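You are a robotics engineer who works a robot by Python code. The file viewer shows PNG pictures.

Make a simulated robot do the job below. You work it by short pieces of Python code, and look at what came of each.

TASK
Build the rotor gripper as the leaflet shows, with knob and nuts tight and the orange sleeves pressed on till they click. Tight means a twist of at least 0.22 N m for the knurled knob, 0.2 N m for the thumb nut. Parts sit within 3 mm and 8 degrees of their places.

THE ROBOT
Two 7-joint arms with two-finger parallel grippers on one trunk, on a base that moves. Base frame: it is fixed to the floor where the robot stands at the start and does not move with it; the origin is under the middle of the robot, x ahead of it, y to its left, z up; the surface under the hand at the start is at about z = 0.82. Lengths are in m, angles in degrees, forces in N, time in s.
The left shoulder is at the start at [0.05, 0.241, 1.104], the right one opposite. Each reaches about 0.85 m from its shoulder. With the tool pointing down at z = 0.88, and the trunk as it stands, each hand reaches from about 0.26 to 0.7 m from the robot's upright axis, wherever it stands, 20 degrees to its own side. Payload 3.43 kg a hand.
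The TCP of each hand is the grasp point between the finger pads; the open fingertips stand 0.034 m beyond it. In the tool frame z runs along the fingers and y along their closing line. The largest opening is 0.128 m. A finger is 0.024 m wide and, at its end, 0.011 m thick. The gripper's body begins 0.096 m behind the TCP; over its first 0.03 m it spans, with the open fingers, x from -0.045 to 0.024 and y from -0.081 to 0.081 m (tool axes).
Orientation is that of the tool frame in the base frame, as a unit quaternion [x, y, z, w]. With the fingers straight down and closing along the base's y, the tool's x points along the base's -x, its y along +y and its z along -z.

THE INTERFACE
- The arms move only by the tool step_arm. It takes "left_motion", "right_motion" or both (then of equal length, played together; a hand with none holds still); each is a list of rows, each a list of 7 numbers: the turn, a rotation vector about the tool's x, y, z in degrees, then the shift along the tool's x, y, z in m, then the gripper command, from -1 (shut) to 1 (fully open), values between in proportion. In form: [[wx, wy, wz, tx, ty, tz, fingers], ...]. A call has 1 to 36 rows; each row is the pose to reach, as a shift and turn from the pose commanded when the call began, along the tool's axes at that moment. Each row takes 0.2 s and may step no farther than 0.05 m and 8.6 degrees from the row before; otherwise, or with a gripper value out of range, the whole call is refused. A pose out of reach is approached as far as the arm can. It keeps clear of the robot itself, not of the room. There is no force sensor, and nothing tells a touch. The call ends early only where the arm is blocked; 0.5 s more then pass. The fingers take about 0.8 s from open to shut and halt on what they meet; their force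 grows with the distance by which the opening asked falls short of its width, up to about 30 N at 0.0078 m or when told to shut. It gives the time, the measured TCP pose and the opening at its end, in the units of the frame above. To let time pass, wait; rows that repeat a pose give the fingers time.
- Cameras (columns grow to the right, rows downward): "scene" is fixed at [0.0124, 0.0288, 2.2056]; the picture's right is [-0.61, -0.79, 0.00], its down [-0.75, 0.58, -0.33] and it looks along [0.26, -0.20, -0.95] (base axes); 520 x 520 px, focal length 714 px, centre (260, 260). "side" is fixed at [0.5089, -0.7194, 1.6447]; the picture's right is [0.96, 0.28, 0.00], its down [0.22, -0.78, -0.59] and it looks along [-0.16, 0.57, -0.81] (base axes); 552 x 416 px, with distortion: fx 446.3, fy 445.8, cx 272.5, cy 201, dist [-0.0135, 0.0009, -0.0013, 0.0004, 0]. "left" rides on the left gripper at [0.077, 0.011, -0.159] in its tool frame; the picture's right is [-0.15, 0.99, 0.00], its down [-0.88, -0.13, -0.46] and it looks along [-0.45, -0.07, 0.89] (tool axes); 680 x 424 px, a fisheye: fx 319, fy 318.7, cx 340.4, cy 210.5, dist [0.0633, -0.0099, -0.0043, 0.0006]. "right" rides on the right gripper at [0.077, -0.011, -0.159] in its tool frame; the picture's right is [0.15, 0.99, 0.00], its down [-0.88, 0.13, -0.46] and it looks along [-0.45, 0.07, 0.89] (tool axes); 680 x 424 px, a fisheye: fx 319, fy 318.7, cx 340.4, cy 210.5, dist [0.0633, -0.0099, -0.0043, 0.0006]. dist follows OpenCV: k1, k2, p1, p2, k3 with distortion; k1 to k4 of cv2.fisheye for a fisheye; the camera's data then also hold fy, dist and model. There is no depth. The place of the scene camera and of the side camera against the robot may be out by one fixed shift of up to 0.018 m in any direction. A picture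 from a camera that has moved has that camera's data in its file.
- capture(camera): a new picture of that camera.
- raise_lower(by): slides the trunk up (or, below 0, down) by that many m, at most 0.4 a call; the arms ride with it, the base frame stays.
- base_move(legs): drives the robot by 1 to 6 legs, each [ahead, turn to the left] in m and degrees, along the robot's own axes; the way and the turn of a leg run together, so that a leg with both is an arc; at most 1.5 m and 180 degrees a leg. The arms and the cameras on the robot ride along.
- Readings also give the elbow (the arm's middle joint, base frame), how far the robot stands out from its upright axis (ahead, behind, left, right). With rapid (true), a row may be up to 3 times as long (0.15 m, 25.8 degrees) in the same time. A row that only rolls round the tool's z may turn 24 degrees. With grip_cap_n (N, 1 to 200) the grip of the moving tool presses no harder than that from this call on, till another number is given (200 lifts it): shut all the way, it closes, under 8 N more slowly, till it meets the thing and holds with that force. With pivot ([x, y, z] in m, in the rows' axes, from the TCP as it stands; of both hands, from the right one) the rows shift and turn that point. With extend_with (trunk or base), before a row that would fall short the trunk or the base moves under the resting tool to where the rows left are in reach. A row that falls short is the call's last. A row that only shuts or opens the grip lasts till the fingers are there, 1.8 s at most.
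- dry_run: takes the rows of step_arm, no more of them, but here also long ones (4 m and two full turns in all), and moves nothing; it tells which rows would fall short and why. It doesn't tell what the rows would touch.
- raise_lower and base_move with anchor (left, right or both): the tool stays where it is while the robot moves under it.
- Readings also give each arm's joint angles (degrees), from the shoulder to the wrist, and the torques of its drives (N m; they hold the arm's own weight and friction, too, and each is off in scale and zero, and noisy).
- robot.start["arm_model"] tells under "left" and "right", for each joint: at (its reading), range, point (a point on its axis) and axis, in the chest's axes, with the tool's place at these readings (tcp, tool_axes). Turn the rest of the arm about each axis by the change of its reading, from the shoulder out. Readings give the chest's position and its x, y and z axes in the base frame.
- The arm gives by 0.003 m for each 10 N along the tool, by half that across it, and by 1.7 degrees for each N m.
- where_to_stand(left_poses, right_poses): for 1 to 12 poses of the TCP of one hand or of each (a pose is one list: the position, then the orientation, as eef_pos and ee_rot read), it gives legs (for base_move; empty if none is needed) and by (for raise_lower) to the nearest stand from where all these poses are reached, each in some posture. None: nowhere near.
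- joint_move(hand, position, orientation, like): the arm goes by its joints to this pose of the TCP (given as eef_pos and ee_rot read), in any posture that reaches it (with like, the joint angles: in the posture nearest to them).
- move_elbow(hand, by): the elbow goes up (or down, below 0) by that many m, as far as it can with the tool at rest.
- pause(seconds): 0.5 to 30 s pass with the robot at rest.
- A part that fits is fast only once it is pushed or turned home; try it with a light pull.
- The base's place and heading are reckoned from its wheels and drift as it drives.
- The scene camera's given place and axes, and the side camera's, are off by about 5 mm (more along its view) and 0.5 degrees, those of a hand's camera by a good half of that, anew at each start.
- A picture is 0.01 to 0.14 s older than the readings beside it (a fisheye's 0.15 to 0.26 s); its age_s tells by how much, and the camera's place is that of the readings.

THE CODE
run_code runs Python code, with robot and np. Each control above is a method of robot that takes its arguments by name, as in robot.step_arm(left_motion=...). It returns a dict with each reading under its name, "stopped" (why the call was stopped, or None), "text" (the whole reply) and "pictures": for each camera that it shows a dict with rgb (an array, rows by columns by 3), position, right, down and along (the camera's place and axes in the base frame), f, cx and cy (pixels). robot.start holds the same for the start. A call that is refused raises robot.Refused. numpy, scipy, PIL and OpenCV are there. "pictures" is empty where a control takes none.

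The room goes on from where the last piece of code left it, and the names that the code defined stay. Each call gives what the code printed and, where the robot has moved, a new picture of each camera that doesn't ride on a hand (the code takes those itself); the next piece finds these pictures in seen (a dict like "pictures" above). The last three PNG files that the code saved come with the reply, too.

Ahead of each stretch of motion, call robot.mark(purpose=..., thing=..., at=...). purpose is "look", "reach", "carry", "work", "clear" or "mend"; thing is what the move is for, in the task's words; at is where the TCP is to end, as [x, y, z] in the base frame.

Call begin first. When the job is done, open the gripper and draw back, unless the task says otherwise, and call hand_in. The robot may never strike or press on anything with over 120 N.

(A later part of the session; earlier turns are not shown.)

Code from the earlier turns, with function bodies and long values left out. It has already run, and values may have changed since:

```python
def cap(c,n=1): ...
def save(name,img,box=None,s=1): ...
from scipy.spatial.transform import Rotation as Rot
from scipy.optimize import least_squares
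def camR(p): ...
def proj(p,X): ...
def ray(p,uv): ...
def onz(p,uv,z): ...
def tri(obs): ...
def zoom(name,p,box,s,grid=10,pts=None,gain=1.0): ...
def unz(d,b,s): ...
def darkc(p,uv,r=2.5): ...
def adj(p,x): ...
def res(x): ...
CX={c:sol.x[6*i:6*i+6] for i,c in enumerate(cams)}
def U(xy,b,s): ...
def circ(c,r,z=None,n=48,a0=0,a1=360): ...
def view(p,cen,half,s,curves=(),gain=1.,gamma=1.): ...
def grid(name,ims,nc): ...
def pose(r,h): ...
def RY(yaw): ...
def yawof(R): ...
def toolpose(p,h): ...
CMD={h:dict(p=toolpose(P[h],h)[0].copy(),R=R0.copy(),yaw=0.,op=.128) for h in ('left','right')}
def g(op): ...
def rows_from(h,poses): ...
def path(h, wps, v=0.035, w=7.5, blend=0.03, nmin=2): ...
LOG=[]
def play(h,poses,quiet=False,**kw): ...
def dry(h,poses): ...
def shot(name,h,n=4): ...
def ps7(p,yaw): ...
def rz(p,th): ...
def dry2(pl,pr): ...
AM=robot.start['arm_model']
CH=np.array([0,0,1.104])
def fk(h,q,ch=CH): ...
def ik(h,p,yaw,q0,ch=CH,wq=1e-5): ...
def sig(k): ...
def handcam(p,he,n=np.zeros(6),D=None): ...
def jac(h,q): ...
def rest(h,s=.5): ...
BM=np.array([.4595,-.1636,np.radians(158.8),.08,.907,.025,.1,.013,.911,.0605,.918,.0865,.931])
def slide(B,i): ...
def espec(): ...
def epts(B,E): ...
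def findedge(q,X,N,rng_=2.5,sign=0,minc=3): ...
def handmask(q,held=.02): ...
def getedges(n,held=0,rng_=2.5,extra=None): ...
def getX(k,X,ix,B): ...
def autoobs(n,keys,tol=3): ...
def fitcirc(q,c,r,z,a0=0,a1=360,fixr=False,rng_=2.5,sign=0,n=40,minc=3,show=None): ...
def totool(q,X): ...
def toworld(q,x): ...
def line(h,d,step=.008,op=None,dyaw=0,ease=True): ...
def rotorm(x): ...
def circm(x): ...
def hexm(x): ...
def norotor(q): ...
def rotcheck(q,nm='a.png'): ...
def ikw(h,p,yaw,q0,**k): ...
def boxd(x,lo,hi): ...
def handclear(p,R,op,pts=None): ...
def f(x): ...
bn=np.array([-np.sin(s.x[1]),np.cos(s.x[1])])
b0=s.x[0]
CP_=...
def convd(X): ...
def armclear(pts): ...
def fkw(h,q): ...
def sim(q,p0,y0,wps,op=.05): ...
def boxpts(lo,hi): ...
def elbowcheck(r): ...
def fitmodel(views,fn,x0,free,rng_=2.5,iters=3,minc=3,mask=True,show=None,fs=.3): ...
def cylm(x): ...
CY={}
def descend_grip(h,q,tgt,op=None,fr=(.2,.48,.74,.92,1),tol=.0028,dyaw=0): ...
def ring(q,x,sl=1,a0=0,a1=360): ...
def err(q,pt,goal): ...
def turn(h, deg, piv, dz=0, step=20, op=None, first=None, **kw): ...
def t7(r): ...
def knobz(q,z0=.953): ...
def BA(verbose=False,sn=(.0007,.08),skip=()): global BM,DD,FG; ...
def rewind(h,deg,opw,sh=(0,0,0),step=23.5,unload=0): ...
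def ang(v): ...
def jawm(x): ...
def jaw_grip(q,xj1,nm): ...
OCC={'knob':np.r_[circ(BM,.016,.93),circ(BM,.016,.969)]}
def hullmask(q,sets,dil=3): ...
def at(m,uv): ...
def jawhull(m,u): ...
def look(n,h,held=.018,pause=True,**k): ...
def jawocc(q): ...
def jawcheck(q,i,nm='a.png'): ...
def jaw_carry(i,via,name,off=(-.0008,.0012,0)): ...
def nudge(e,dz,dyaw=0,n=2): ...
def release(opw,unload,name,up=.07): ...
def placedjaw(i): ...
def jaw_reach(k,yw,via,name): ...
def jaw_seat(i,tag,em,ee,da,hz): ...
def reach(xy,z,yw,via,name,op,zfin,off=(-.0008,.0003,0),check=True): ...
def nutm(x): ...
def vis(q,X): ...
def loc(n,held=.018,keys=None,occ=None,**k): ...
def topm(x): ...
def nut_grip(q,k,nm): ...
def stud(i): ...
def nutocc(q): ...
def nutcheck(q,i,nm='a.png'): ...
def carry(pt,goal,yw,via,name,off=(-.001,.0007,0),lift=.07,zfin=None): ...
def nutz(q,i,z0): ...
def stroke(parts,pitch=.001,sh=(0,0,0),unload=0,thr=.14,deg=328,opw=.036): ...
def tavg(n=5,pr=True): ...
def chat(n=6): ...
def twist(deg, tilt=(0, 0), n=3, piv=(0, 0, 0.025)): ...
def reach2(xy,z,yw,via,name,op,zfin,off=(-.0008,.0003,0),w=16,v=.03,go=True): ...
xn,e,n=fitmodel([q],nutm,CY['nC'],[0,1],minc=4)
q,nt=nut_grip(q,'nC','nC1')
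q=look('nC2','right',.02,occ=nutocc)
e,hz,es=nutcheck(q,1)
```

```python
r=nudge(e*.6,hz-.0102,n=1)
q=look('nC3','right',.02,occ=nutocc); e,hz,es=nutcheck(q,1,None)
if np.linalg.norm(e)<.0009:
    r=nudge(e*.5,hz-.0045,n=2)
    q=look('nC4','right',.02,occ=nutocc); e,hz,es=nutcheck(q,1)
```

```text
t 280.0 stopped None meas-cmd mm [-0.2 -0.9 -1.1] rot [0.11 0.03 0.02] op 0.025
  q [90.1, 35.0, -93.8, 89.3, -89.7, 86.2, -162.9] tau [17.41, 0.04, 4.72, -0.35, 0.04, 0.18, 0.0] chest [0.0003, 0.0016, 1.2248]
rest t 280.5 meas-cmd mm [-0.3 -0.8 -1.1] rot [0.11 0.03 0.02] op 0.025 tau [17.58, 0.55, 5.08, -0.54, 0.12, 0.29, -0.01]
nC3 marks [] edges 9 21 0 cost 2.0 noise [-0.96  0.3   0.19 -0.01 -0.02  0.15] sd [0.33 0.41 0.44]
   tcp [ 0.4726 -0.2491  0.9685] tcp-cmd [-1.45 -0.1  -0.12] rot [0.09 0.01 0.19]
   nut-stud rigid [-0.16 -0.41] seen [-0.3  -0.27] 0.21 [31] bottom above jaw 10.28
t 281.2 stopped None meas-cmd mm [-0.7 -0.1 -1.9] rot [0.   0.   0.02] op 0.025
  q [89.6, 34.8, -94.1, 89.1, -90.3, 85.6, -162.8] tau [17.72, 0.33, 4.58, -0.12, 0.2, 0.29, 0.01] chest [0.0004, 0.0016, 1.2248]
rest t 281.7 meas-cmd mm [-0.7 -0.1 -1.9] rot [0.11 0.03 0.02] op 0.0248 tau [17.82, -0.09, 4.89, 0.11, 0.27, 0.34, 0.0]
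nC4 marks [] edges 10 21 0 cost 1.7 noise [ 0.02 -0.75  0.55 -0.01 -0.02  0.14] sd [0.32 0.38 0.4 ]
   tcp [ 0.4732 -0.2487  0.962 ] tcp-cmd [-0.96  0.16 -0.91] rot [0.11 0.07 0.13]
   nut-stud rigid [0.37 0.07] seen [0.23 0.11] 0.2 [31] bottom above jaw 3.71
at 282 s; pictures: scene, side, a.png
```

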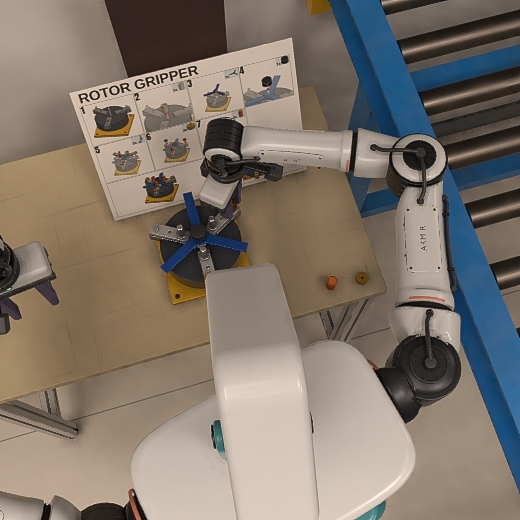

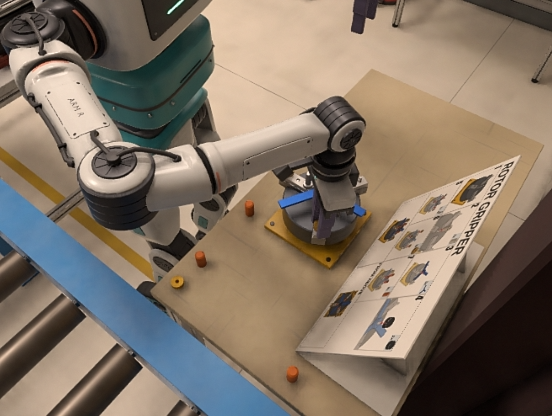

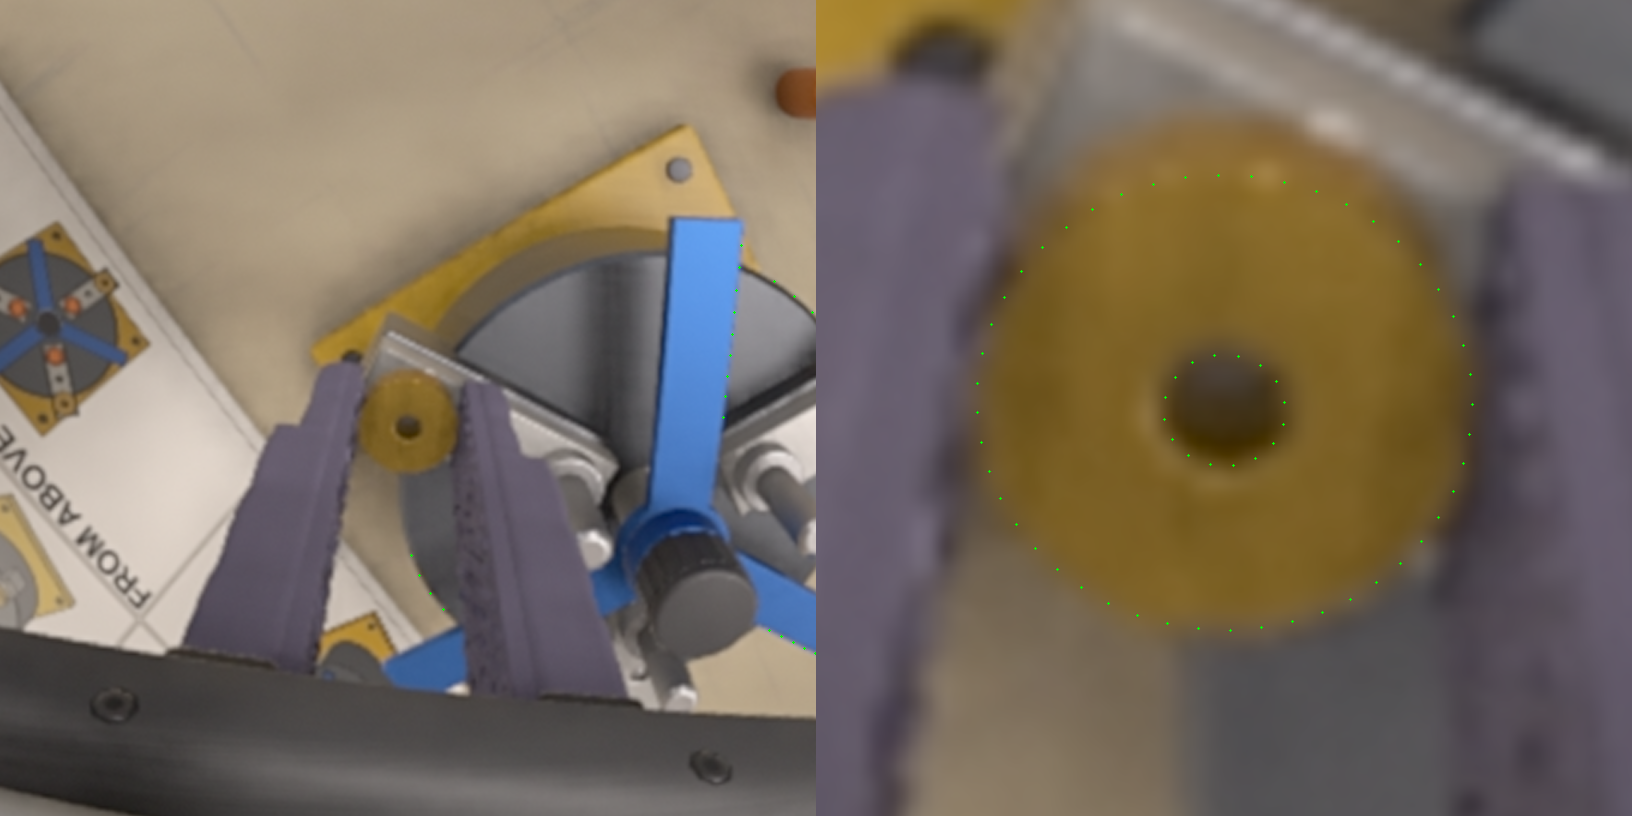

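```python
for h,c,r in LOG:
    if h=='right' and 186<r['t']<212: print(r['t'],np.round(c['p'],4),c['yaw'],r['right_eef_pos'],r['right_joint torques'][0])
print(CMD['right']['p'])
r=nudge(e*0,.0032,n=1)
q=look('nC5','right',.02,occ=nutocc); e,hz,es=nutcheck(q,1,None)
```

```text
186.1 [ 0.3808 -0.1335  0.9692] 54.0 [0.3799, -0.1332, 0.9679] 15.3
186.6 [ 0.3808 -0.1335  0.9692] 54.0 [0.3798, -0.1332, 0.9679] 15.56
187.7 [ 0.381  -0.1332  0.9633] 54.0 [0.3805, -0.1312, 0.9627] 14.95
188.2 [ 0.381  -0.1332  0.9633] 54.0 [0.3805, -0.1312, 0.9627] 15.66
188.9 [ 0.3812 -0.1332  0.96  ] 54.0 [0.3805, -0.1312, 0.9627] 12.84
189.4 [ 0.3812 -0.1332  0.96  ] 54.0 [0.3805, -0.1312, 0.9627] 13.98
193.0 [ 0.3809 -0.133   0.9605] -274.0 [0.379, -0.1322, 0.9606] 15.0
193.5 [ 0.3809 -0.133   0.9605] -274.0 [0.379, -0.1322, 0.9606] 14.63
198.3 [ 0.3807 -0.1335  0.9625] 54.0 [0.3789, -0.1335, 0.9626] 15.83
201.9 [ 0.3807 -0.1335  0.9616] -274.0 [0.3791, -0.1331, 0.9606] 16.85
206.6 [ 0.3807 -0.1335  0.9616] 54.0 [0.3786, -0.1331, 0.9605] 15.62
208.8 [ 0.3807 -0.1335  0.9611] -110.0 [0.3786, -0.1332, 0.9589] 14.96
210.9 [ 0.3807 -0.1335  0.9606] -274.0 [0.3785, -0.1315, 0.959] 16.82
211.4 [ 0.3807 -0.1335  0.9606] -274.0 [0.3785, -0.1315, 0.959] 16.34
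[ 0.4742 -0.2488  0.9629]
t 282.0 stopped None meas-cmd mm [-0.7  0.   1.3] rot [0.   0.   0.02] op 0.0248
  q [89.5, 34.8, -94.1, 89.1, -90.3, 85.6, -162.8] tau [14.64, -0.71, 4.08, -0.11, 0.6, 0.13, -0.04] chest [0.0001, 0.0016, 1.2249]
rest t 282.5 meas-cmd mm [-0.7  0.   1.3] rot [ 0.14 -0.08  0.02] op 0.0248 tau [14.83, -0.2, 3.87, 0.77, 0.54, 0.03, 0.05]
nC5 marks [] edges 10 21 0 cost 1.6 noise [ 0.02 -0.76  0.56 -0.01 -0.02  0.14] sd [0.32 0.38 0.4 ]
   tcp [ 0.4732 -0.2486  0.962 ] tcp-cmd [-1.01  0.19  2.34] rot [ 0.06 -0.02  0.13]
   nut-stud rigid [0.38 0.07] seen [0.21 0.13] 0.2 [31] bottom above jaw 3.77
at 283 s; pictures: scene, side
```

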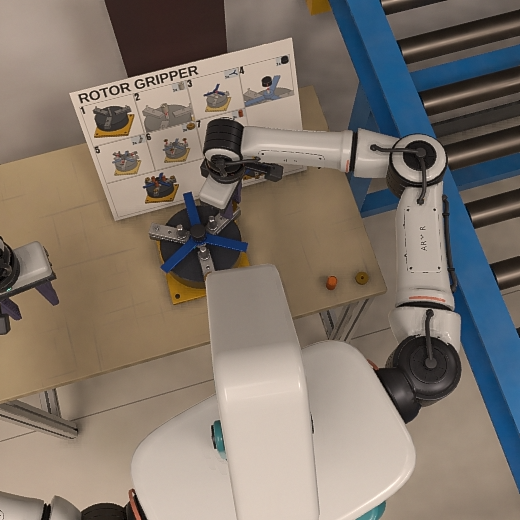

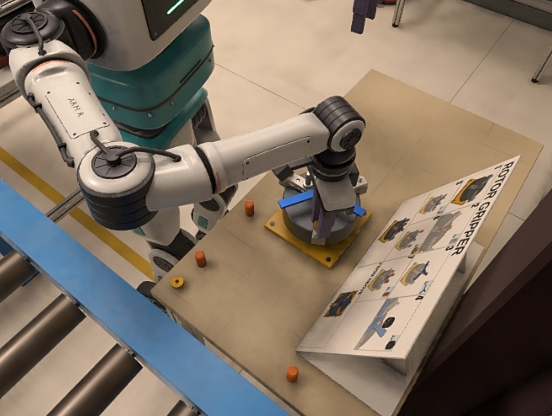

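```python
robot.mark(purpose='work',thing='thumb nut',at=(CMD['right']['p']+[0,0,-.001]).tolist())
r=turn('right',328,nt,dz=-.0005,step=22); TOT=328
q=look('nC6','right',.02,occ=nutocc); e,hz,es=nutcheck(q,1); print(nutz(q,1,BM[8]+.01+.0136+.003), q['tp'][:2]-stud(1)[:2], CMD['right'])
```

```text
t 286.1 stopped None meas-cmd mm [-0.8 -0.1 -1.1] rot [0.   0.   0.26] op 0.0248 q7 164.9 tau [15.96, 0.08, 4.76, 0.27, 0.13, -0.03, 0.06]
rest t 286.6 meas-cmd mm [-0.8 -0.1 -1.1] rot [0.   0.   0.26] op 0.0248 tau [15.85, -0.12, 4.33, -0.1, 0.25, 0.11, 0.02]
nC6 marks ['B1', 'B3'] edges 4 9 0 cost 4.2 noise [-0.31  0.08 -1.62  0.04  0.03 -0.26] sd [0.29 0.38 0.5 ]
   tcp [ 0.4724 -0.2485  0.9607] tcp-cmd [-1.65  0.26  0.51] rot [-0.03  0.06  0.04]
   nut-stud rigid [-0.31  0.08] seen [-0.35  0.22] 0.32 [31] bottom above jaw 2.43
(np.float64(2.74), 0.54, [31]) [-0.0002  0.0003] {'p': array([ 0.4741, -0.2487,  0.9602]), 'R': array([[-0.5  , -0.866,  0.   ],
       [-0.866,  0.5  ,  0.   ],
       [ 0.   ,  0.   , -1.   ]]), 'yaw': -300.0, 'op': 0.0}
at 287 s; pictures: scene, side, a.png
```

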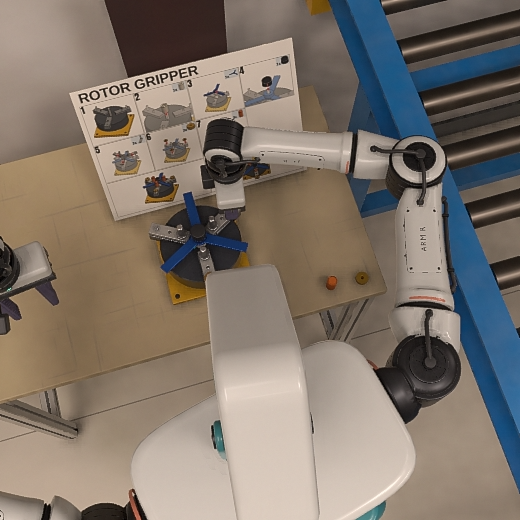

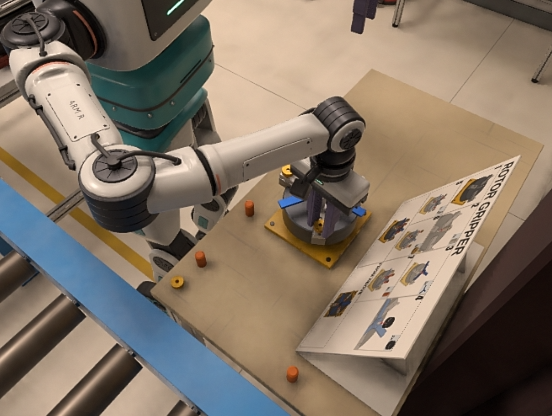

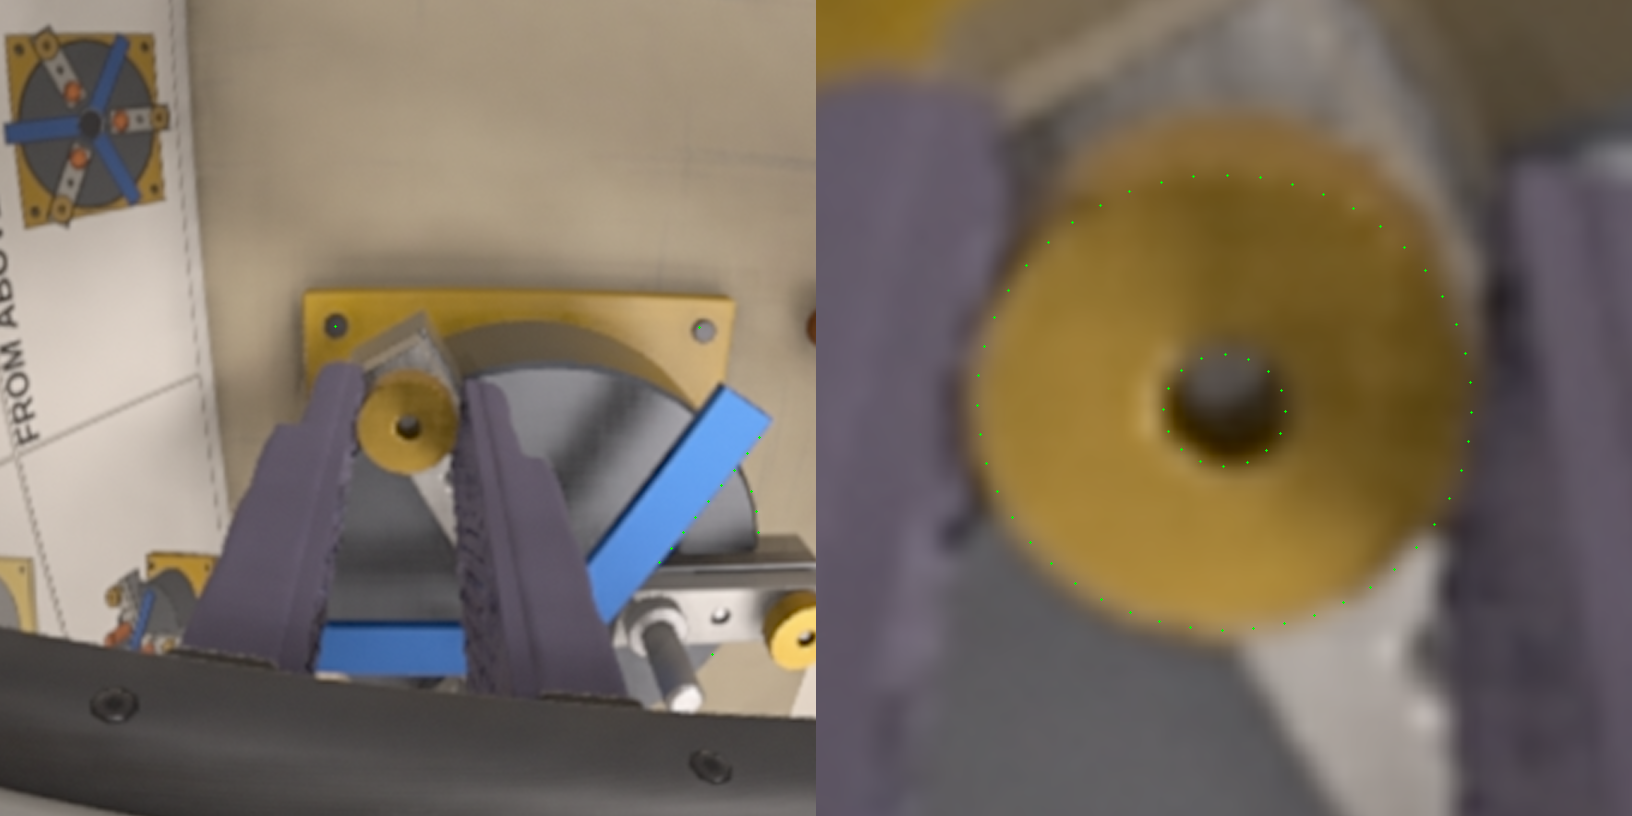

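```python
a,tight=stroke((328,),unload=.001); TOT+=a
for k in range(2):
    if not tight: a,tight=stroke((328,)); TOT+=a
print(TOT,tight)
q=look('nC7','right',.02,occ=nutocc); print(nutz(q,1,BM[8]+.01+.0136+.001), q['tp'][:2]-stud(1)[:2])
```

```text
rewound t 291.5 stopped None meas-cmd mm [-0.6 -0.6 -2.3] op 0.0248 q [90.3, 34.9, -94.7, 89.3, -89.6, 85.3, -162.7] tau [17.18, -0.05, 5.0, -0.34, 0.29, 0.07, 0.04]
t 295.1 stopped None meas-cmd mm [-1.5  0.5 -1.3] rot [ 0.16 -0.04 -0.16] op 0.0248 q7 165.3 tau [17.69, 0.78, 5.07, -0.36, -0.64, -0.14, 0.03]
rewound t 299.6 stopped None meas-cmd mm [-1.3  0.3  0.1] op 0.0249 q [88.3, 34.9, -93.4, 89.3, -91.5, 85.4, -162.4] tau [17.29, -0.76, 4.88, 0.28, 0.48, 0.06, 0.06]
t 303.1 stopped None meas-cmd mm [-1.2  2.1 -1.5] rot [ 0.16 -0.04 -0.1 ] op 0.0249 q7 165.4 tau [18.56, -0.65, 5.94, -0.62, 0.04, -0.41, 0.01]
rewound t 307.8 stopped None meas-cmd mm [-1.3  0.2 -0. ] op 0.0248 q [88.7, 35.0, -93.8, 89.6, -91.3, 85.3, -162.4] tau [17.16, -0.63, 4.87, 0.45, 0.52, -0.06, 0.0]
t 311.5 stopped None meas-cmd mm [-1.5  0.7 -1.9] rot [ 0.06 -0.1  -0.41] op 0.0248 q7 165.6 tau [18.18, -1.32, 5.12, 0.13, 0.18, -0.66, 0.04]
1312 False
rest t 312.0 meas-cmd mm [-1.5  0.7 -1.9] rot [ 0.06 -0.1  -0.41] op 0.0248 tau [18.14, -0.77, 5.48, 0.05, 0.3, -0.72, 0.02]
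nC7 marks ['B1', 'B3'] edges 4 9 0 cost 5.5 noise [-1.27  0.77 -0.25  0.06  0.05 -0.19] sd [0.29 0.38 0.46]
   tcp [ 0.4722 -0.2487  0.9573] tcp-cmd [-1.88  0.03 -1.18] rot [-0.15 -0.05 -0.6 ]
(np.float64(0.03), 0.45, [30]) [-0.0004  0.0001]
at 312 s; pictures: scene, side
```

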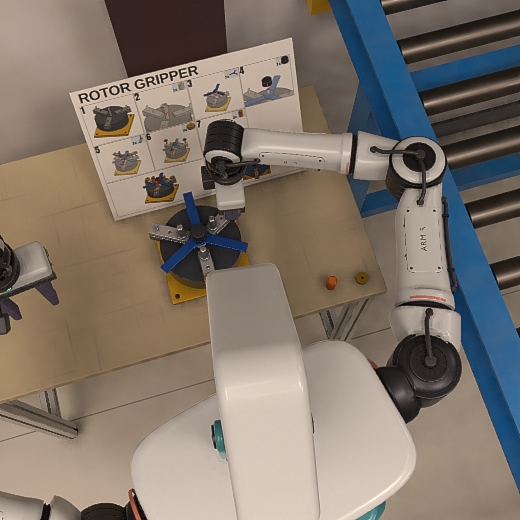

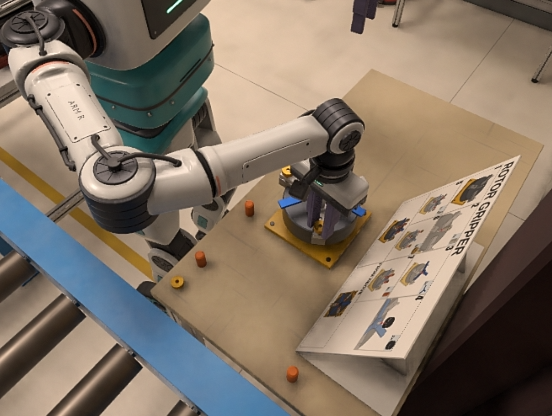

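```python
a,tight=stroke((105,),deg=260); TOT+=a
for k in range(7):
    r=turn('right',10,np.zeros(3),step=10,dz=.00003); TOT+=10; print(TOT)
    if t7(r)>.14: break
```

```text
rewound t 316.3 stopped None meas-cmd mm [-2.   0.5 -1.7] op 0.0247 q [88.9, 34.8, -94.1, 89.5, -91.2, 85.4, -94.4] tau [18.1, -0.34, 5.42, -0.49, 0.16, -0.42, -0.01]
t 317.9 stopped None meas-cmd mm [-1.5  0.4 -1.7] rot [-0.14  0.07 -0.09] op 0.0247 q7 10.2 tau [17.62, -1.26, 5.71, -0.5, 0.09, -0.71, 0.03]
t 318.4 stopped None meas-cmd mm [-1.5  0.4 -1.8] rot [-0.11 -0.02 -0.18] op 0.0247 q7 20.5 tau [18.21, -0.84, 5.32, 0.38, 0.17, -0.82, 0.05]
1427
t 318.9 stopped None meas-cmd mm [-1.4  0.4 -1.8] rot [-0.13  0.1  -0.3 ] op 0.0247 q7 30.5 tau [17.41, -0.73, 5.69, -0.1, 0.15, -0.84, 0.1]
1437
t 319.4 stopped None meas-cmd mm [-1.4  0.3 -1.8] rot [-0.01  0.23 -0.19] op 0.0247 q7 40.4 tau [19.21, -0.77, 5.85, -0.33, 0.05, -0.72, 0.11]
1447
t 320.0 stopped None meas-cmd mm [-1.   0.7 -0.5] rot [-0.11  0.   -0.16] op 0.0248 q7 50.2 tau [17.6, -0.34, 5.39, 0.41, 0.23, -0.77, 0.16]
1457
at 320 s; pictures: scene, side
```

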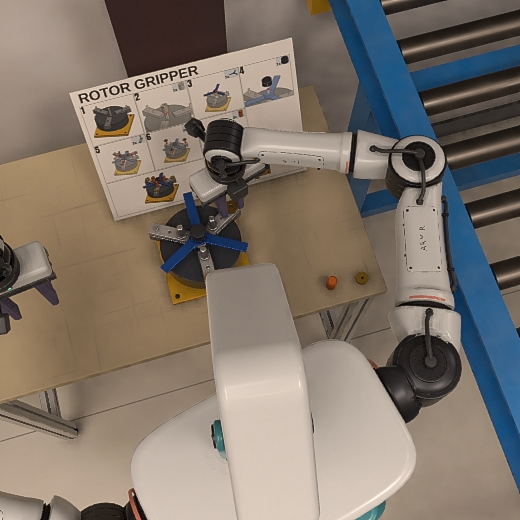

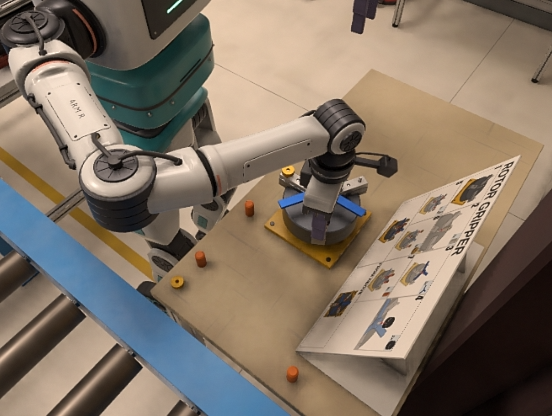

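```python
for k in range(4):
    r=turn('right',10,np.zeros(3),step=10); TOT+=10; print(TOT)
    if t7(r)>.29: break
```

```text
t 320.6 stopped None meas-cmd mm [-1.3  0.5 -0.5] rot [-0.37 -0.18  0.18] op 0.0248 q7 60.3 tau [16.63, -0.46, 5.4, 0.38, 0.57, -0.37, 0.2]
1467
t 321.1 stopped None meas-cmd mm [-1.2  0.4 -0.5] rot [-0.52 -0.24  0.18] op 0.0248 q7 70.3 tau [16.97, -1.59, 5.63, 0.32, 0.63, -0.63, 0.23]
1477
t 321.6 stopped None meas-cmd mm [-1.2 -0.3 -1.6] rot [-0.29 -0.15  0.2 ] op 0.025 q7 80.1 tau [17.56, -0.91, 6.17, 0.08, 0.94, -0.74, 0.21]
1487
t 322.2 stopped None meas-cmd mm [-2.5 -1.1 -1.6] rot [-0.04 -0.11  0.08] op 0.025 q7 90.4 tau [17.52, -0.98, 5.67, -0.32, 0.11, -0.76, 0.06]
1497
at 322 s; pictures: scene, side
```

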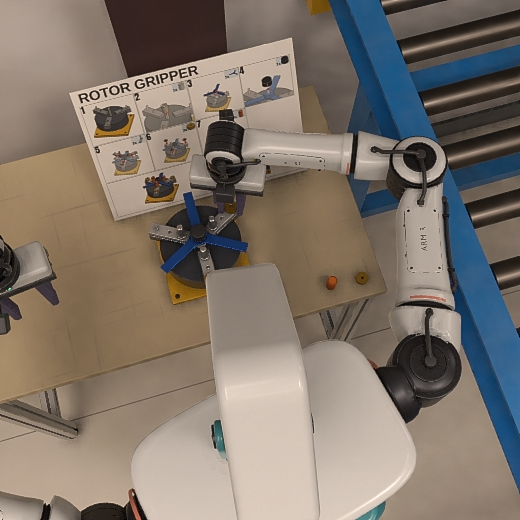

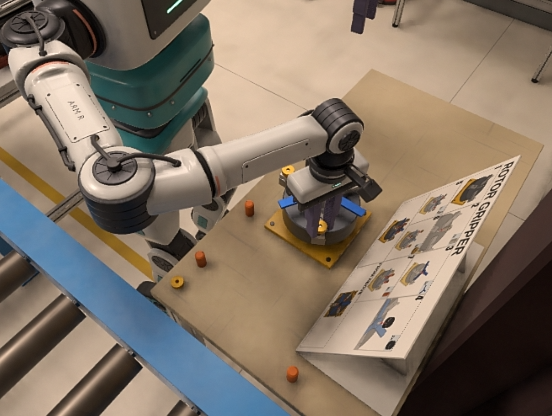

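```python
r=turn('right',48,np.zeros(3),step=24); TOT+=48
r=release(.036,0,'thumb nut',up=.07)
print(CMD['right'],r['right_joint angles'])
OCC['nut1']=np.r_[circ(stud(1),.0135,.926,n=16),circ(stud(1),.0135,.937,n=16)]
A=np.array([t7(r) for h,c,r in LOG if h=='right' and c['op']>.03]); print('open-hand t7',A.mean(),A.std(),len(A))
print(CP_.min(0),CP_.max(0))
for y in (-21,-66,-111,-156,-201):
    p=np.r_[CY['nA'][:2],.857]; print(y,handclear(p,RY(y),.046,CP_))
```

```text
t 323.1 stopped None meas-cmd mm [-2.3  0.5 -0.9] rot [-0.   -0.16  0.25] op 0.025 q7 138.1 tau [17.83, 0.74, 5.47, -1.04, -0.22, -0.39, 0.09]
{'p': array([ 0.4741, -0.2487,  1.028 ]), 'R': array([[-0.0523, -0.9986,  0.    ],
       [-0.9986,  0.0523,  0.    ],
       [ 0.    ,  0.    , -1.    ]]), 'yaw': -273.0, 'op': 0.036} [93.5, 35.2, -88.4, 89.7, -87.2, 93.4, 138.8]
open-hand t7 0.01 0.025226248955475653 33
[-0.5619 -1.0435  0.94  ] [ 0.6928 -0.2438  1.065 ]
-21 [148. 105. 123.  49.  19.  65.  59.  50.]
-66 [136. 106. 108.  55.  25.  33.  92.  29.]
-111 [121. 121.  88.  88.  75.  40. 130.  50.]
-156 [106. 136.  56. 108.  26.  33. 107.  29.]
-201 [105. 148.  49. 123.  19.  64.  80.  50.]
at 325 s; pictures: scene, side
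```

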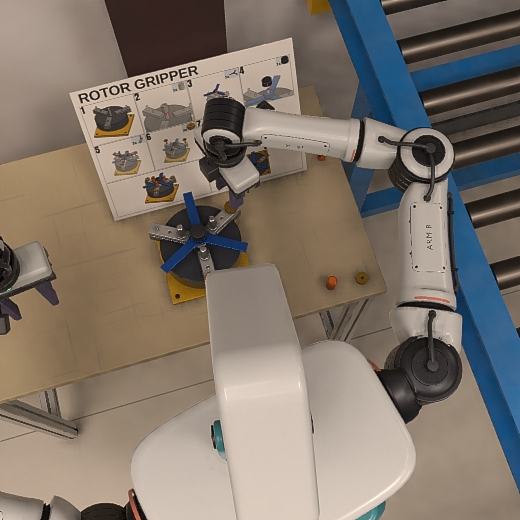

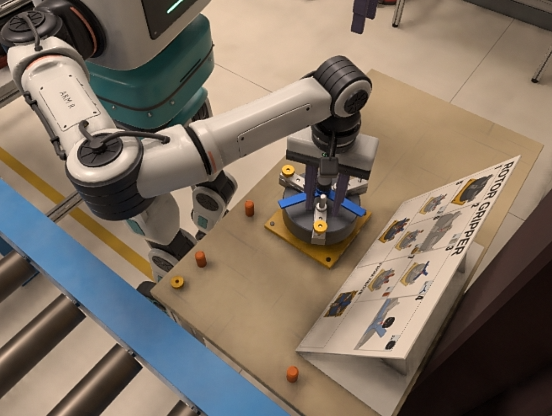

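```python
for h,c,r in LOG:
    if h=='right' and c['p'][2]<.87 and c['op']==0: 
        x,R,pts,_=fkw('right',r['right_joint angles']); print(r['t'],np.round(c['p'],3),c['yaw'],r['right_elbow'],r['right_joint angles'],armclear(pts))
q0=LOG[-1][2]['right_joint angles']; qq=np.array(q0,float)
p0=CMD['right']['p']
for f in np.linspace(0,1,11)[1:]:
    p=p0+(np.r_[CY['nA'][:2],1.0]-p0)*f; s=ikw('right',p,-273+162*f,qq); qq=s[0] if isinstance(s,tuple) else s
for z in (1.0,.95,.888,.857):
    s=ikw('right',np.r_[CY['nA'][:2],z],-111,qq); qq=s[0] if isinstance(s,tuple) else s
    x,R,pts,_=fkw('right',qq); print(z,np.round(qq),np.round(pts[3],3),np.round(pts[5],3),armclear(pts))
print(robot.start['arm_model']['right'])
```

```text
58.1 [ 0.447 -0.414  0.856] -21.0 [0.1962, -0.4946, 1.2354] [95.0, 47.9, -123.1, 82.0, -81.5, 61.3, -136.9] [101.  60.]
58.6 [ 0.447 -0.414  0.856] -21.0 [0.1962, -0.4946, 1.2354] [95.0, 47.8, -123.1, 82.1, -81.5, 61.3, -136.9] [101.  61.]
126.0 [ 0.319 -0.42   0.857] -207.34172632540643 [0.0824, -0.5474, 1.2276] [96.5, 70.8, -123.6, 111.5, -98.9, 63.6, 60.5] [94. 19.]
126.5 [ 0.319 -0.42   0.857] -207.34172632540643 [0.0824, -0.5474, 1.2276] [96.5, 70.8, -123.6, 111.5, -98.9, 63.6, 60.5] [94. 19.]
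145.9 [ 0.403 -0.307  0.858] -56.442934152942485 [0.1954, -0.4962, 1.2081] [87.3, 47.4, -110.7, 101.5, -96.6, 68.4, -76.9] [75. 65.]
146.4 [ 0.403 -0.307  0.858] -56.442934152942485 [0.1954, -0.4962, 1.2081] [87.3, 47.4, -110.7, 101.5, -96.6, 68.3, -76.9] [75. 65.]
162.9 [ 0.335 -0.356  0.857] -28.169007336801144 [0.1248, -0.5344, 1.2088] [87.1, 62.8, -112.8, 114.2, -102.7, 67.5, -106.8] [77. 37.]
163.4 [ 0.335 -0.356  0.857] -28.169007336801144 [0.1248, -0.5344, 1.2088] [87.1, 62.9, -112.8, 114.2, -102.7, 67.5, -106.8] [77. 37.]
181.3 [ 0.321 -0.286  0.857] 15.0 [0.1614, -0.5163, 1.2029] [87.2, 55.0, -113.1, 120.8, -105.3, 69.2, -135.1] [76. 55.]
181.8 [ 0.321 -0.286  0.857] 15.0 [0.1614, -0.5163, 1.2029] [87.2, 55.0, -113.1, 120.9, -105.3, 69.2, -135.1] [76. 55.]
275.2 [ 0.471 -0.347  0.857] -21.0 [0.214, -0.478, 1.177] [81.7, 43.2, -100.2, 82.5, -94.2, 73.3, -127.7] [56. 56.]
275.7 [ 0.471 -0.347  0.857] -21.0 [0.214, -0.478, 1.177] [81.7, 43.2, -100.2, 82.5, -94.2, 73.3, -127.7] [56. 56.]
1.0 [ 90.  92. -87. 138. -88.  92. -32.] [-0.029 -0.554  1.224] [ 0.223 -0.39   1.236] [94. 99.]
0.95 [ 84.  91. -93. 138. -97.  84. -32.] [-0.026 -0.554  1.221] [ 0.223 -0.39   1.186] [91. 74.]
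0.888 [  77.   88. -100.  134. -107.   74.  -30.] [-0.011 -0.556  1.213] [ 0.223 -0.39   1.124] [83. 30.]
0.857 [  74.   86. -103.  132. -112.   69.  -28.] [-0.    -0.556  1.207] [ 0.223 -0.39   1.093] [77.  9.]
{'at': [10.22, 125.98, 19.75, 98.3, -47.37, 110.36, -160.48], 'range': [[-66.0, 170.0], [-23.0, 147.0], [-147.0, 147.0], [2.0, 144.0], [-164.0, 164.0], [-115.0, 115.0], [-172.0, 172.0]], 'point': [[0.05, -0.1768, 0.0], [0.05, -0.2412, 0.0], [0.0403, -0.3164, 0.0538], [0.0352, -0.488, 0.188], [0.1205, -0.4734, 0.2341], [0.3008, -0.4095, 0.3051], [0.3008, -0.4095, 0.2501]], 'axis': [[0.0, -1.0, 0.0], [-0.9841, 0.0, -0.1774], [-0.1042, -0.8092, 0.5782], [-0.4677, 0.5529, 0.6896], [0.8836, 0.3133, 0.3481], [-0.3342, 0.9425, -0.0002], [0.0003, -0.0001, -1.0]], 'slides': [False, False, False, False, False, False, False], 'tcp': [0.3008, -0.4095, 0.0691], 'tool_axes': [[-1.0, -0.0001, -0.0003], [-0.0001, 1.0, -0.0001], [0.0003, -0.0001, -1.0]]}
at 325 s; pictures: none, as the robot has not moved
```

```python
print(CH)
def ikel(p,yaw,q0,ez):
    lo,hi=np.array(AM['right']['range']).T
    def f(q):
        x,R,pts,_=fkw('right',q); return np.r_[x-p,.2*Rot.from_matrix(R@RY(yaw).T).as_rotvec(),pts[3][2]-ez]
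    s=least_squares(f,np.clip(q0,lo+1,hi-1),bounds=(lo,hi)); return s.x,np.linalg.norm(s.fun)
for key,z in (('nA',.857),('S1',.875),('S3',.875)):
  q1=qq.copy()
  for ez in (1.17,1.2,1.23,1.26,1.29,1.32):
    q1,er=ikel(np.r_[CY[key][:2],z],-111,q1,ez); x,R,pts,_=fkw('right',q1); print(key,ez,round(er,4),np.round(q1),np.round(pts[3],3),armclear(pts))
```

```text
[0.    0.    1.223]
nA 1.17 0.0 [   1.   82.  -27.  132. -114.   77.  -32.] [-0.019 -0.551  1.17 ] [40. -2.]
nA 1.2 0.0 [  52.   86.  -81.  132. -112.   71.  -29.] [-0.004 -0.555  1.2  ] [70.  7.]
nA 1.23 0.0009 [ 115.   83. -147.  131. -110.   64.  -26.] [ 0.015 -0.557  1.229] [96. 15.]
nA 1.26 0.0211 [ 115.   75. -147.  130. -107.   64.  -22.] [ 0.052 -0.553  1.245] [105.  29.]
nA 1.29 0.0423 [ 115.   69. -147.  128. -103.   64.  -20.] [ 0.082 -0.546  1.26 ] [114.  45.]
nA 1.32 0.0639 [ 116.   63. -147.  128. -100.   65.  -17.] [ 0.107 -0.537  1.274] [122.  64.]
S1 1.17 0.0 [  57.   74.  -81.  133. -112.   80.  -18.] [ 0.052 -0.549  1.17 ] [40. 19.]
S1 1.2 0.0 [  80.   74. -106.  133. -110.   74.  -15.] [ 0.066 -0.551  1.2  ] [70. 35.]
S1 1.23 0.0 [  99.   71. -127.  133. -108.   68.  -13.] [ 0.08  -0.549  1.23 ] [97. 49.]
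S1 1.26 0.0 [ 112.   66. -142.  133. -106.   61.  -11.] [ 0.097 -0.542  1.26 ] [115.  63.]
S1 1.29 0.0116 [ 117.   60. -147.  132. -103.   58.   -9.] [ 0.121 -0.53   1.282] [128.  80.]
S1 1.32 0.0316 [ 118.   54. -147.  132.  -99.   59.   -6.] [ 0.146 -0.515  1.299] [138. 101.]
S3 1.17 0.0 [ 76.  47. -87.  59. -94.  79. -67.] [ 0.192 -0.493  1.17 ] [40. 27.]
S3 1.2 0.0 [  86.   47. -106.   59.  -83.   72.  -67.] [ 0.2   -0.491  1.2  ] [70. 37.]
S3 1.23 0.0 [  94.   44. -125.   59.  -69.   65.  -69.] [ 0.212 -0.483  1.23 ] [100.  43.]
S3 1.26 0.0 [ 102.   38. -145.   59.  -52.   58.  -73.] [ 0.228 -0.465  1.26 ] [131.  45.]
S3 1.29 0.0192 [ 106.   39. -147.   65.  -55.   55.  -69.] [ 0.219 -0.47   1.275] [139.  52.]
S3 1.32 0.0427 [ 109.   41. -147.   70.  -60.   54.  -65.] [ 0.21  -0.476  1.286] [143.  61.]
at 325 s; pictures: none, as the robot has not moved
```

```python
robot.mark(purpose='reach',thing='thumb nut',at=[float(CY['nA'][0]),float(CY['nA'][1]),.857])
t=np.r_[CY['nA'][:2],0]-np.array([-.0008,.0003,0])
ps=path('right',[(np.array([.36,-.31,1.035]),-190,.046),(t+[.025,.015,1.01],-116,.046),(t+[0,0,.965],-111,.046),(t+[0,0,.93],-111,.046)],v=.03,w=14,blend=.04)
print(len(ps),min(handclear(p,RY(y),o,CP_).min() for p,y,o in ps))
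d=robot.dry_run(right_motion=rows_from('right',ps+[(t+[0,0,.89],-111,.046),(t+[0,0,.854],-111,.046)]))['text']; print(d)
assert 'every row' in d
r=play('right',ps,rapid=True); elbowcheck(r)
qq=np.array(r['right_joint angles'],float)
for z in (.888,.857):
    qq,er=ikw('right',np.r_[CY['nA'][:2],z],-111,qq); x,R,pts,_=fkw('right',qq); print(z,np.round(qq),np.round(pts[3],3),armclear(pts))
```

```text
16 40.0
every row is in reach
t 328.7 stopped None meas-cmd mm [-1.5 -0.3 -2.4] rot [-0.12 -0.22  0.22] op 0.0459
  q [78.3, 90.8, -92.6, 137.1, -100.7, 80.1, -31.1] tau [4.88, 1.62, 3.69, 0.32, 0.08, 0.05, -0.04] chest [0.0014, -0.0001, 1.2216]
elbow [-0.0216, -0.5562, 1.2194] arm clear [89. 59.] hand conv 40.0 leaf 239.0
0.888 [  74.   88.  -97.  134. -107.   74.  -30.] [-0.012 -0.556  1.213] [83. 30.]
0.857 [  70.   86. -100.  132. -112.   69.  -28.] [-0.001 -0.556  1.206] [76.  8.]
at 329 s; pictures: scene, side
```

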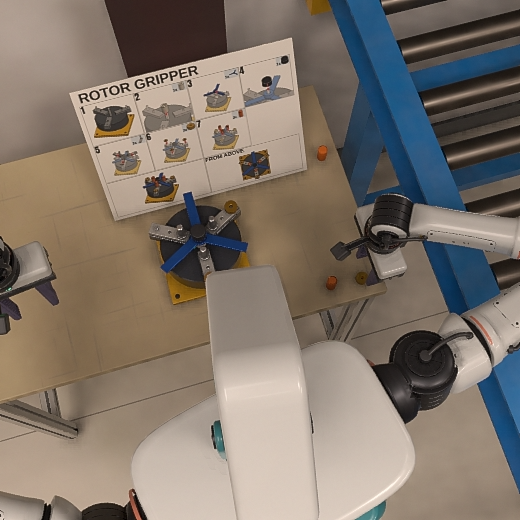

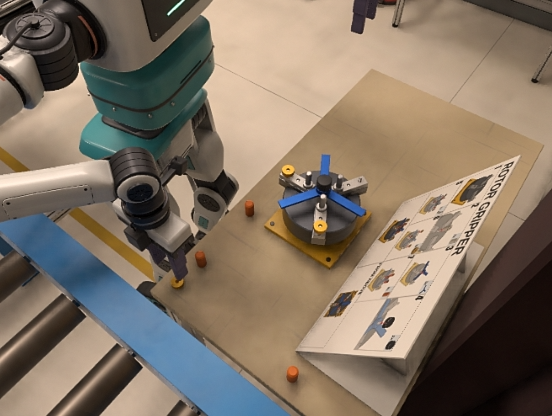

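```python
S=adj(cap('side',3),CX['side']); C=adj(cap('scene',3),CX['scene'])
x,R,pts,ax=fkw('right',r['right_joint angles']); print(np.round(pts,3),ax[4],bn,b0)
cur=[]
for s in (0,.05,.1,.15,.2,.25):
    c=pts[5]-ax[4]*s; u=np.cross(ax[4],[0,0,1]); u/=np.linalg.norm(u); v=np.cross(ax[4],u); a=np.linspace(0,2*np.pi,24)[:,None]
    cur.append(c+.035*(np.cos(a)*u+np.sin(a)*v))
tt=np.array([-bn[1],bn[0]]); e0=bn*b0
edge=np.array([np.r_[e0+tt*s,1.065] for s in np.linspace(-.6,.6,121)])
cur.append(edge)
grid('a.png',[view(S,pts[5]-ax[4]*.06+[0,0,-.04],120,4,cur),view(C,pts[5]-ax[4]*.06,100,4.8,cur)],2)
x,R,pts2,ax2=fkw('right',qq); L=pts2[5]-ax2[4]*np.linspace(0,.3,31)[:,None]; print(np.round(convd(L)*1000))
```

```text
[[ 0.021 -0.183  1.223]
 [ 0.011 -0.246  1.223]
 [-0.005 -0.338  1.223]
 [-0.024 -0.555  1.219]
 [ 0.063 -0.512  1.199]
 [ 0.221 -0.389  1.164]
 [ 0.221 -0.389  1.109]] [ 0.7762  0.607  -0.1702] [0.3671 0.9302] -0.38052794440252985
[104.  97.  91.  85.  79.  74.  70.  67.  66.  65.  66.  67.  70.  74.  77.  81.  85.  88.  92.  95.  99. 102. 106. 109. 113. 116. 120. 123. 127.
 130. 134.]
at 329 s; pictures: a.png
```

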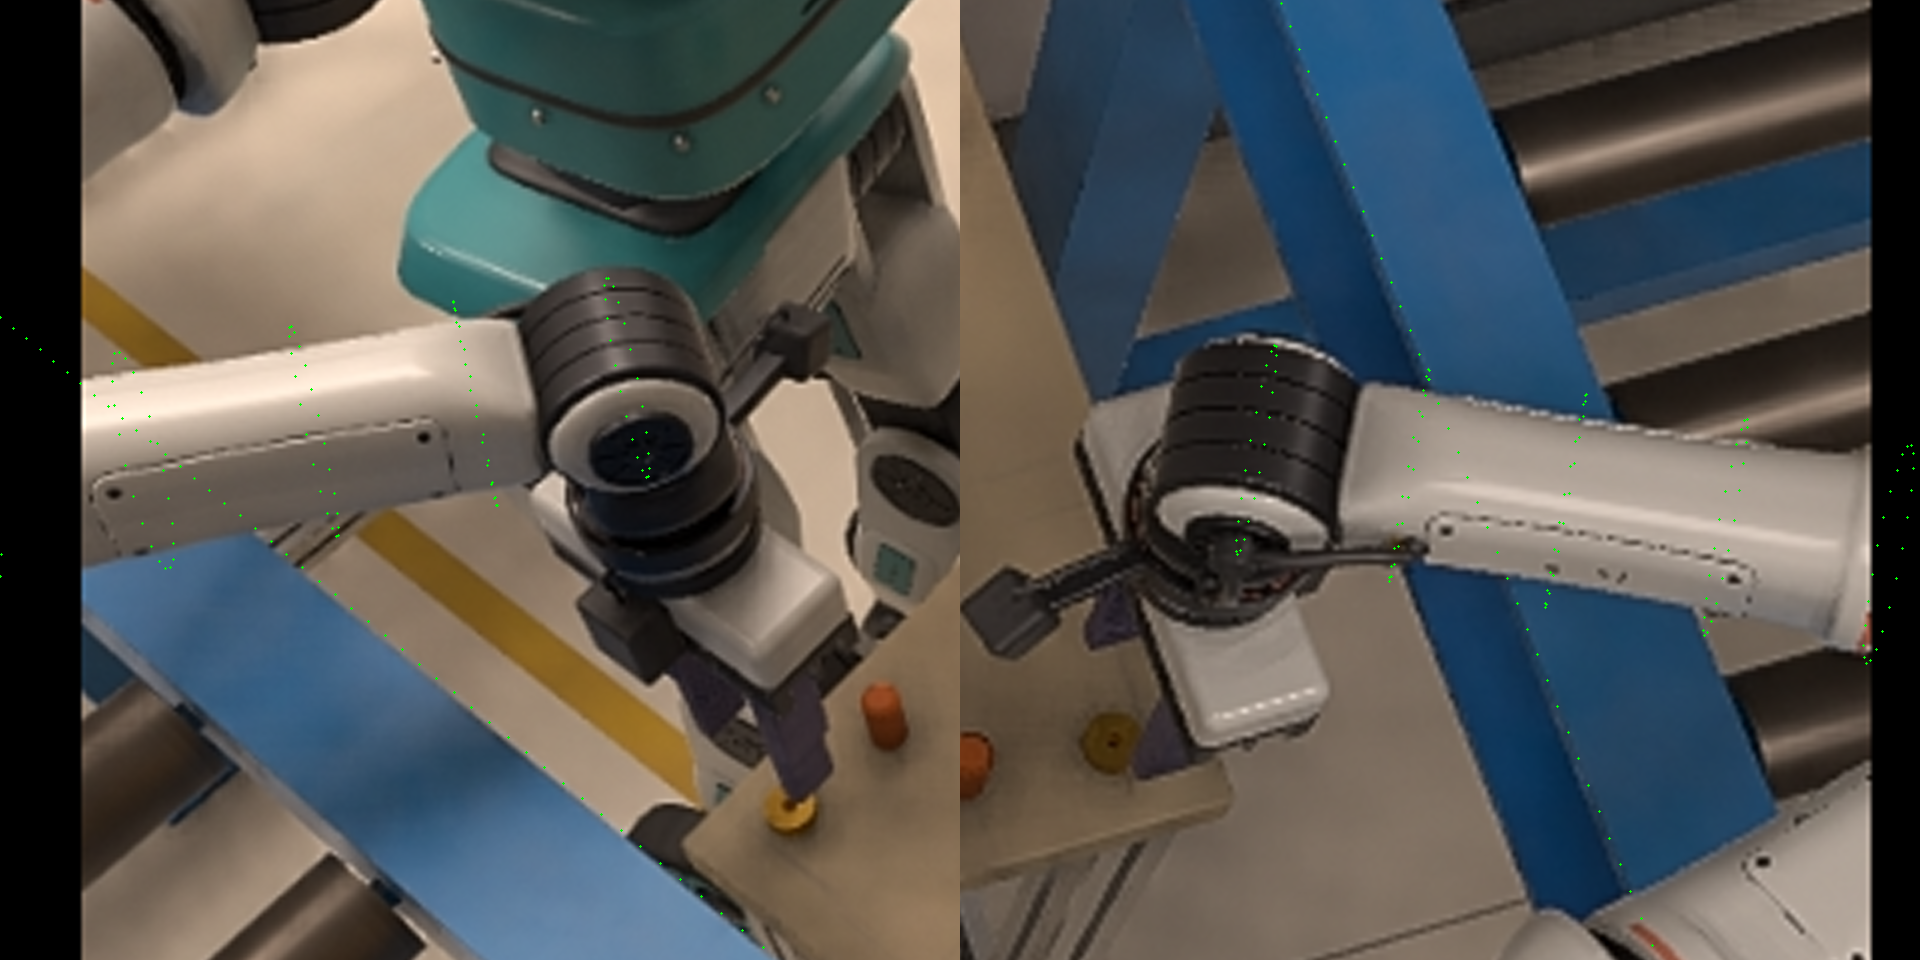

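```python
q=look('nA0','right',.02)
xn,e,n=fitmodel([q],nutm,CY['nA'],[0,1],minc=4); print(xn,e,n, xn[:2]-q['tp'][:2])
grid('a.png',[view(q,xn[:3],220,2.2,[onz(q,q['used'],.9)] if len(q['used'])>1 else [],gamma=.7),view(q,xn[:3],40,12.1,[nutm(xn)[0]],gamma=.7)],2)
```

```text
rest t 329.2 meas-cmd mm [-1.5 -0.4 -2.3] rot [-0.22 -0.29  0.06] op 0.0459 tau [6.14, 1.52, 3.66, 0.82, 0.1, 0.13, -0.01]
nA0 marks [] edges 0 0 115 cost 10.0 noise [ 0.81 -2.97 -0.55 -0.01 -0.   -0.06] sd [0.17 0.19 0.48]
   tcp [ 0.222  -0.3897  0.9286] tcp-cmd [-1.49  0.06 -1.44] rot [-0.07 -0.22  0.07]
[ 0.2228 -0.3896  0.8336  0.8241  0.0125  0.0031] 0.23 [64] [0.0008 0.0001]
at 329 s; pictures: scene, side, a.png
```

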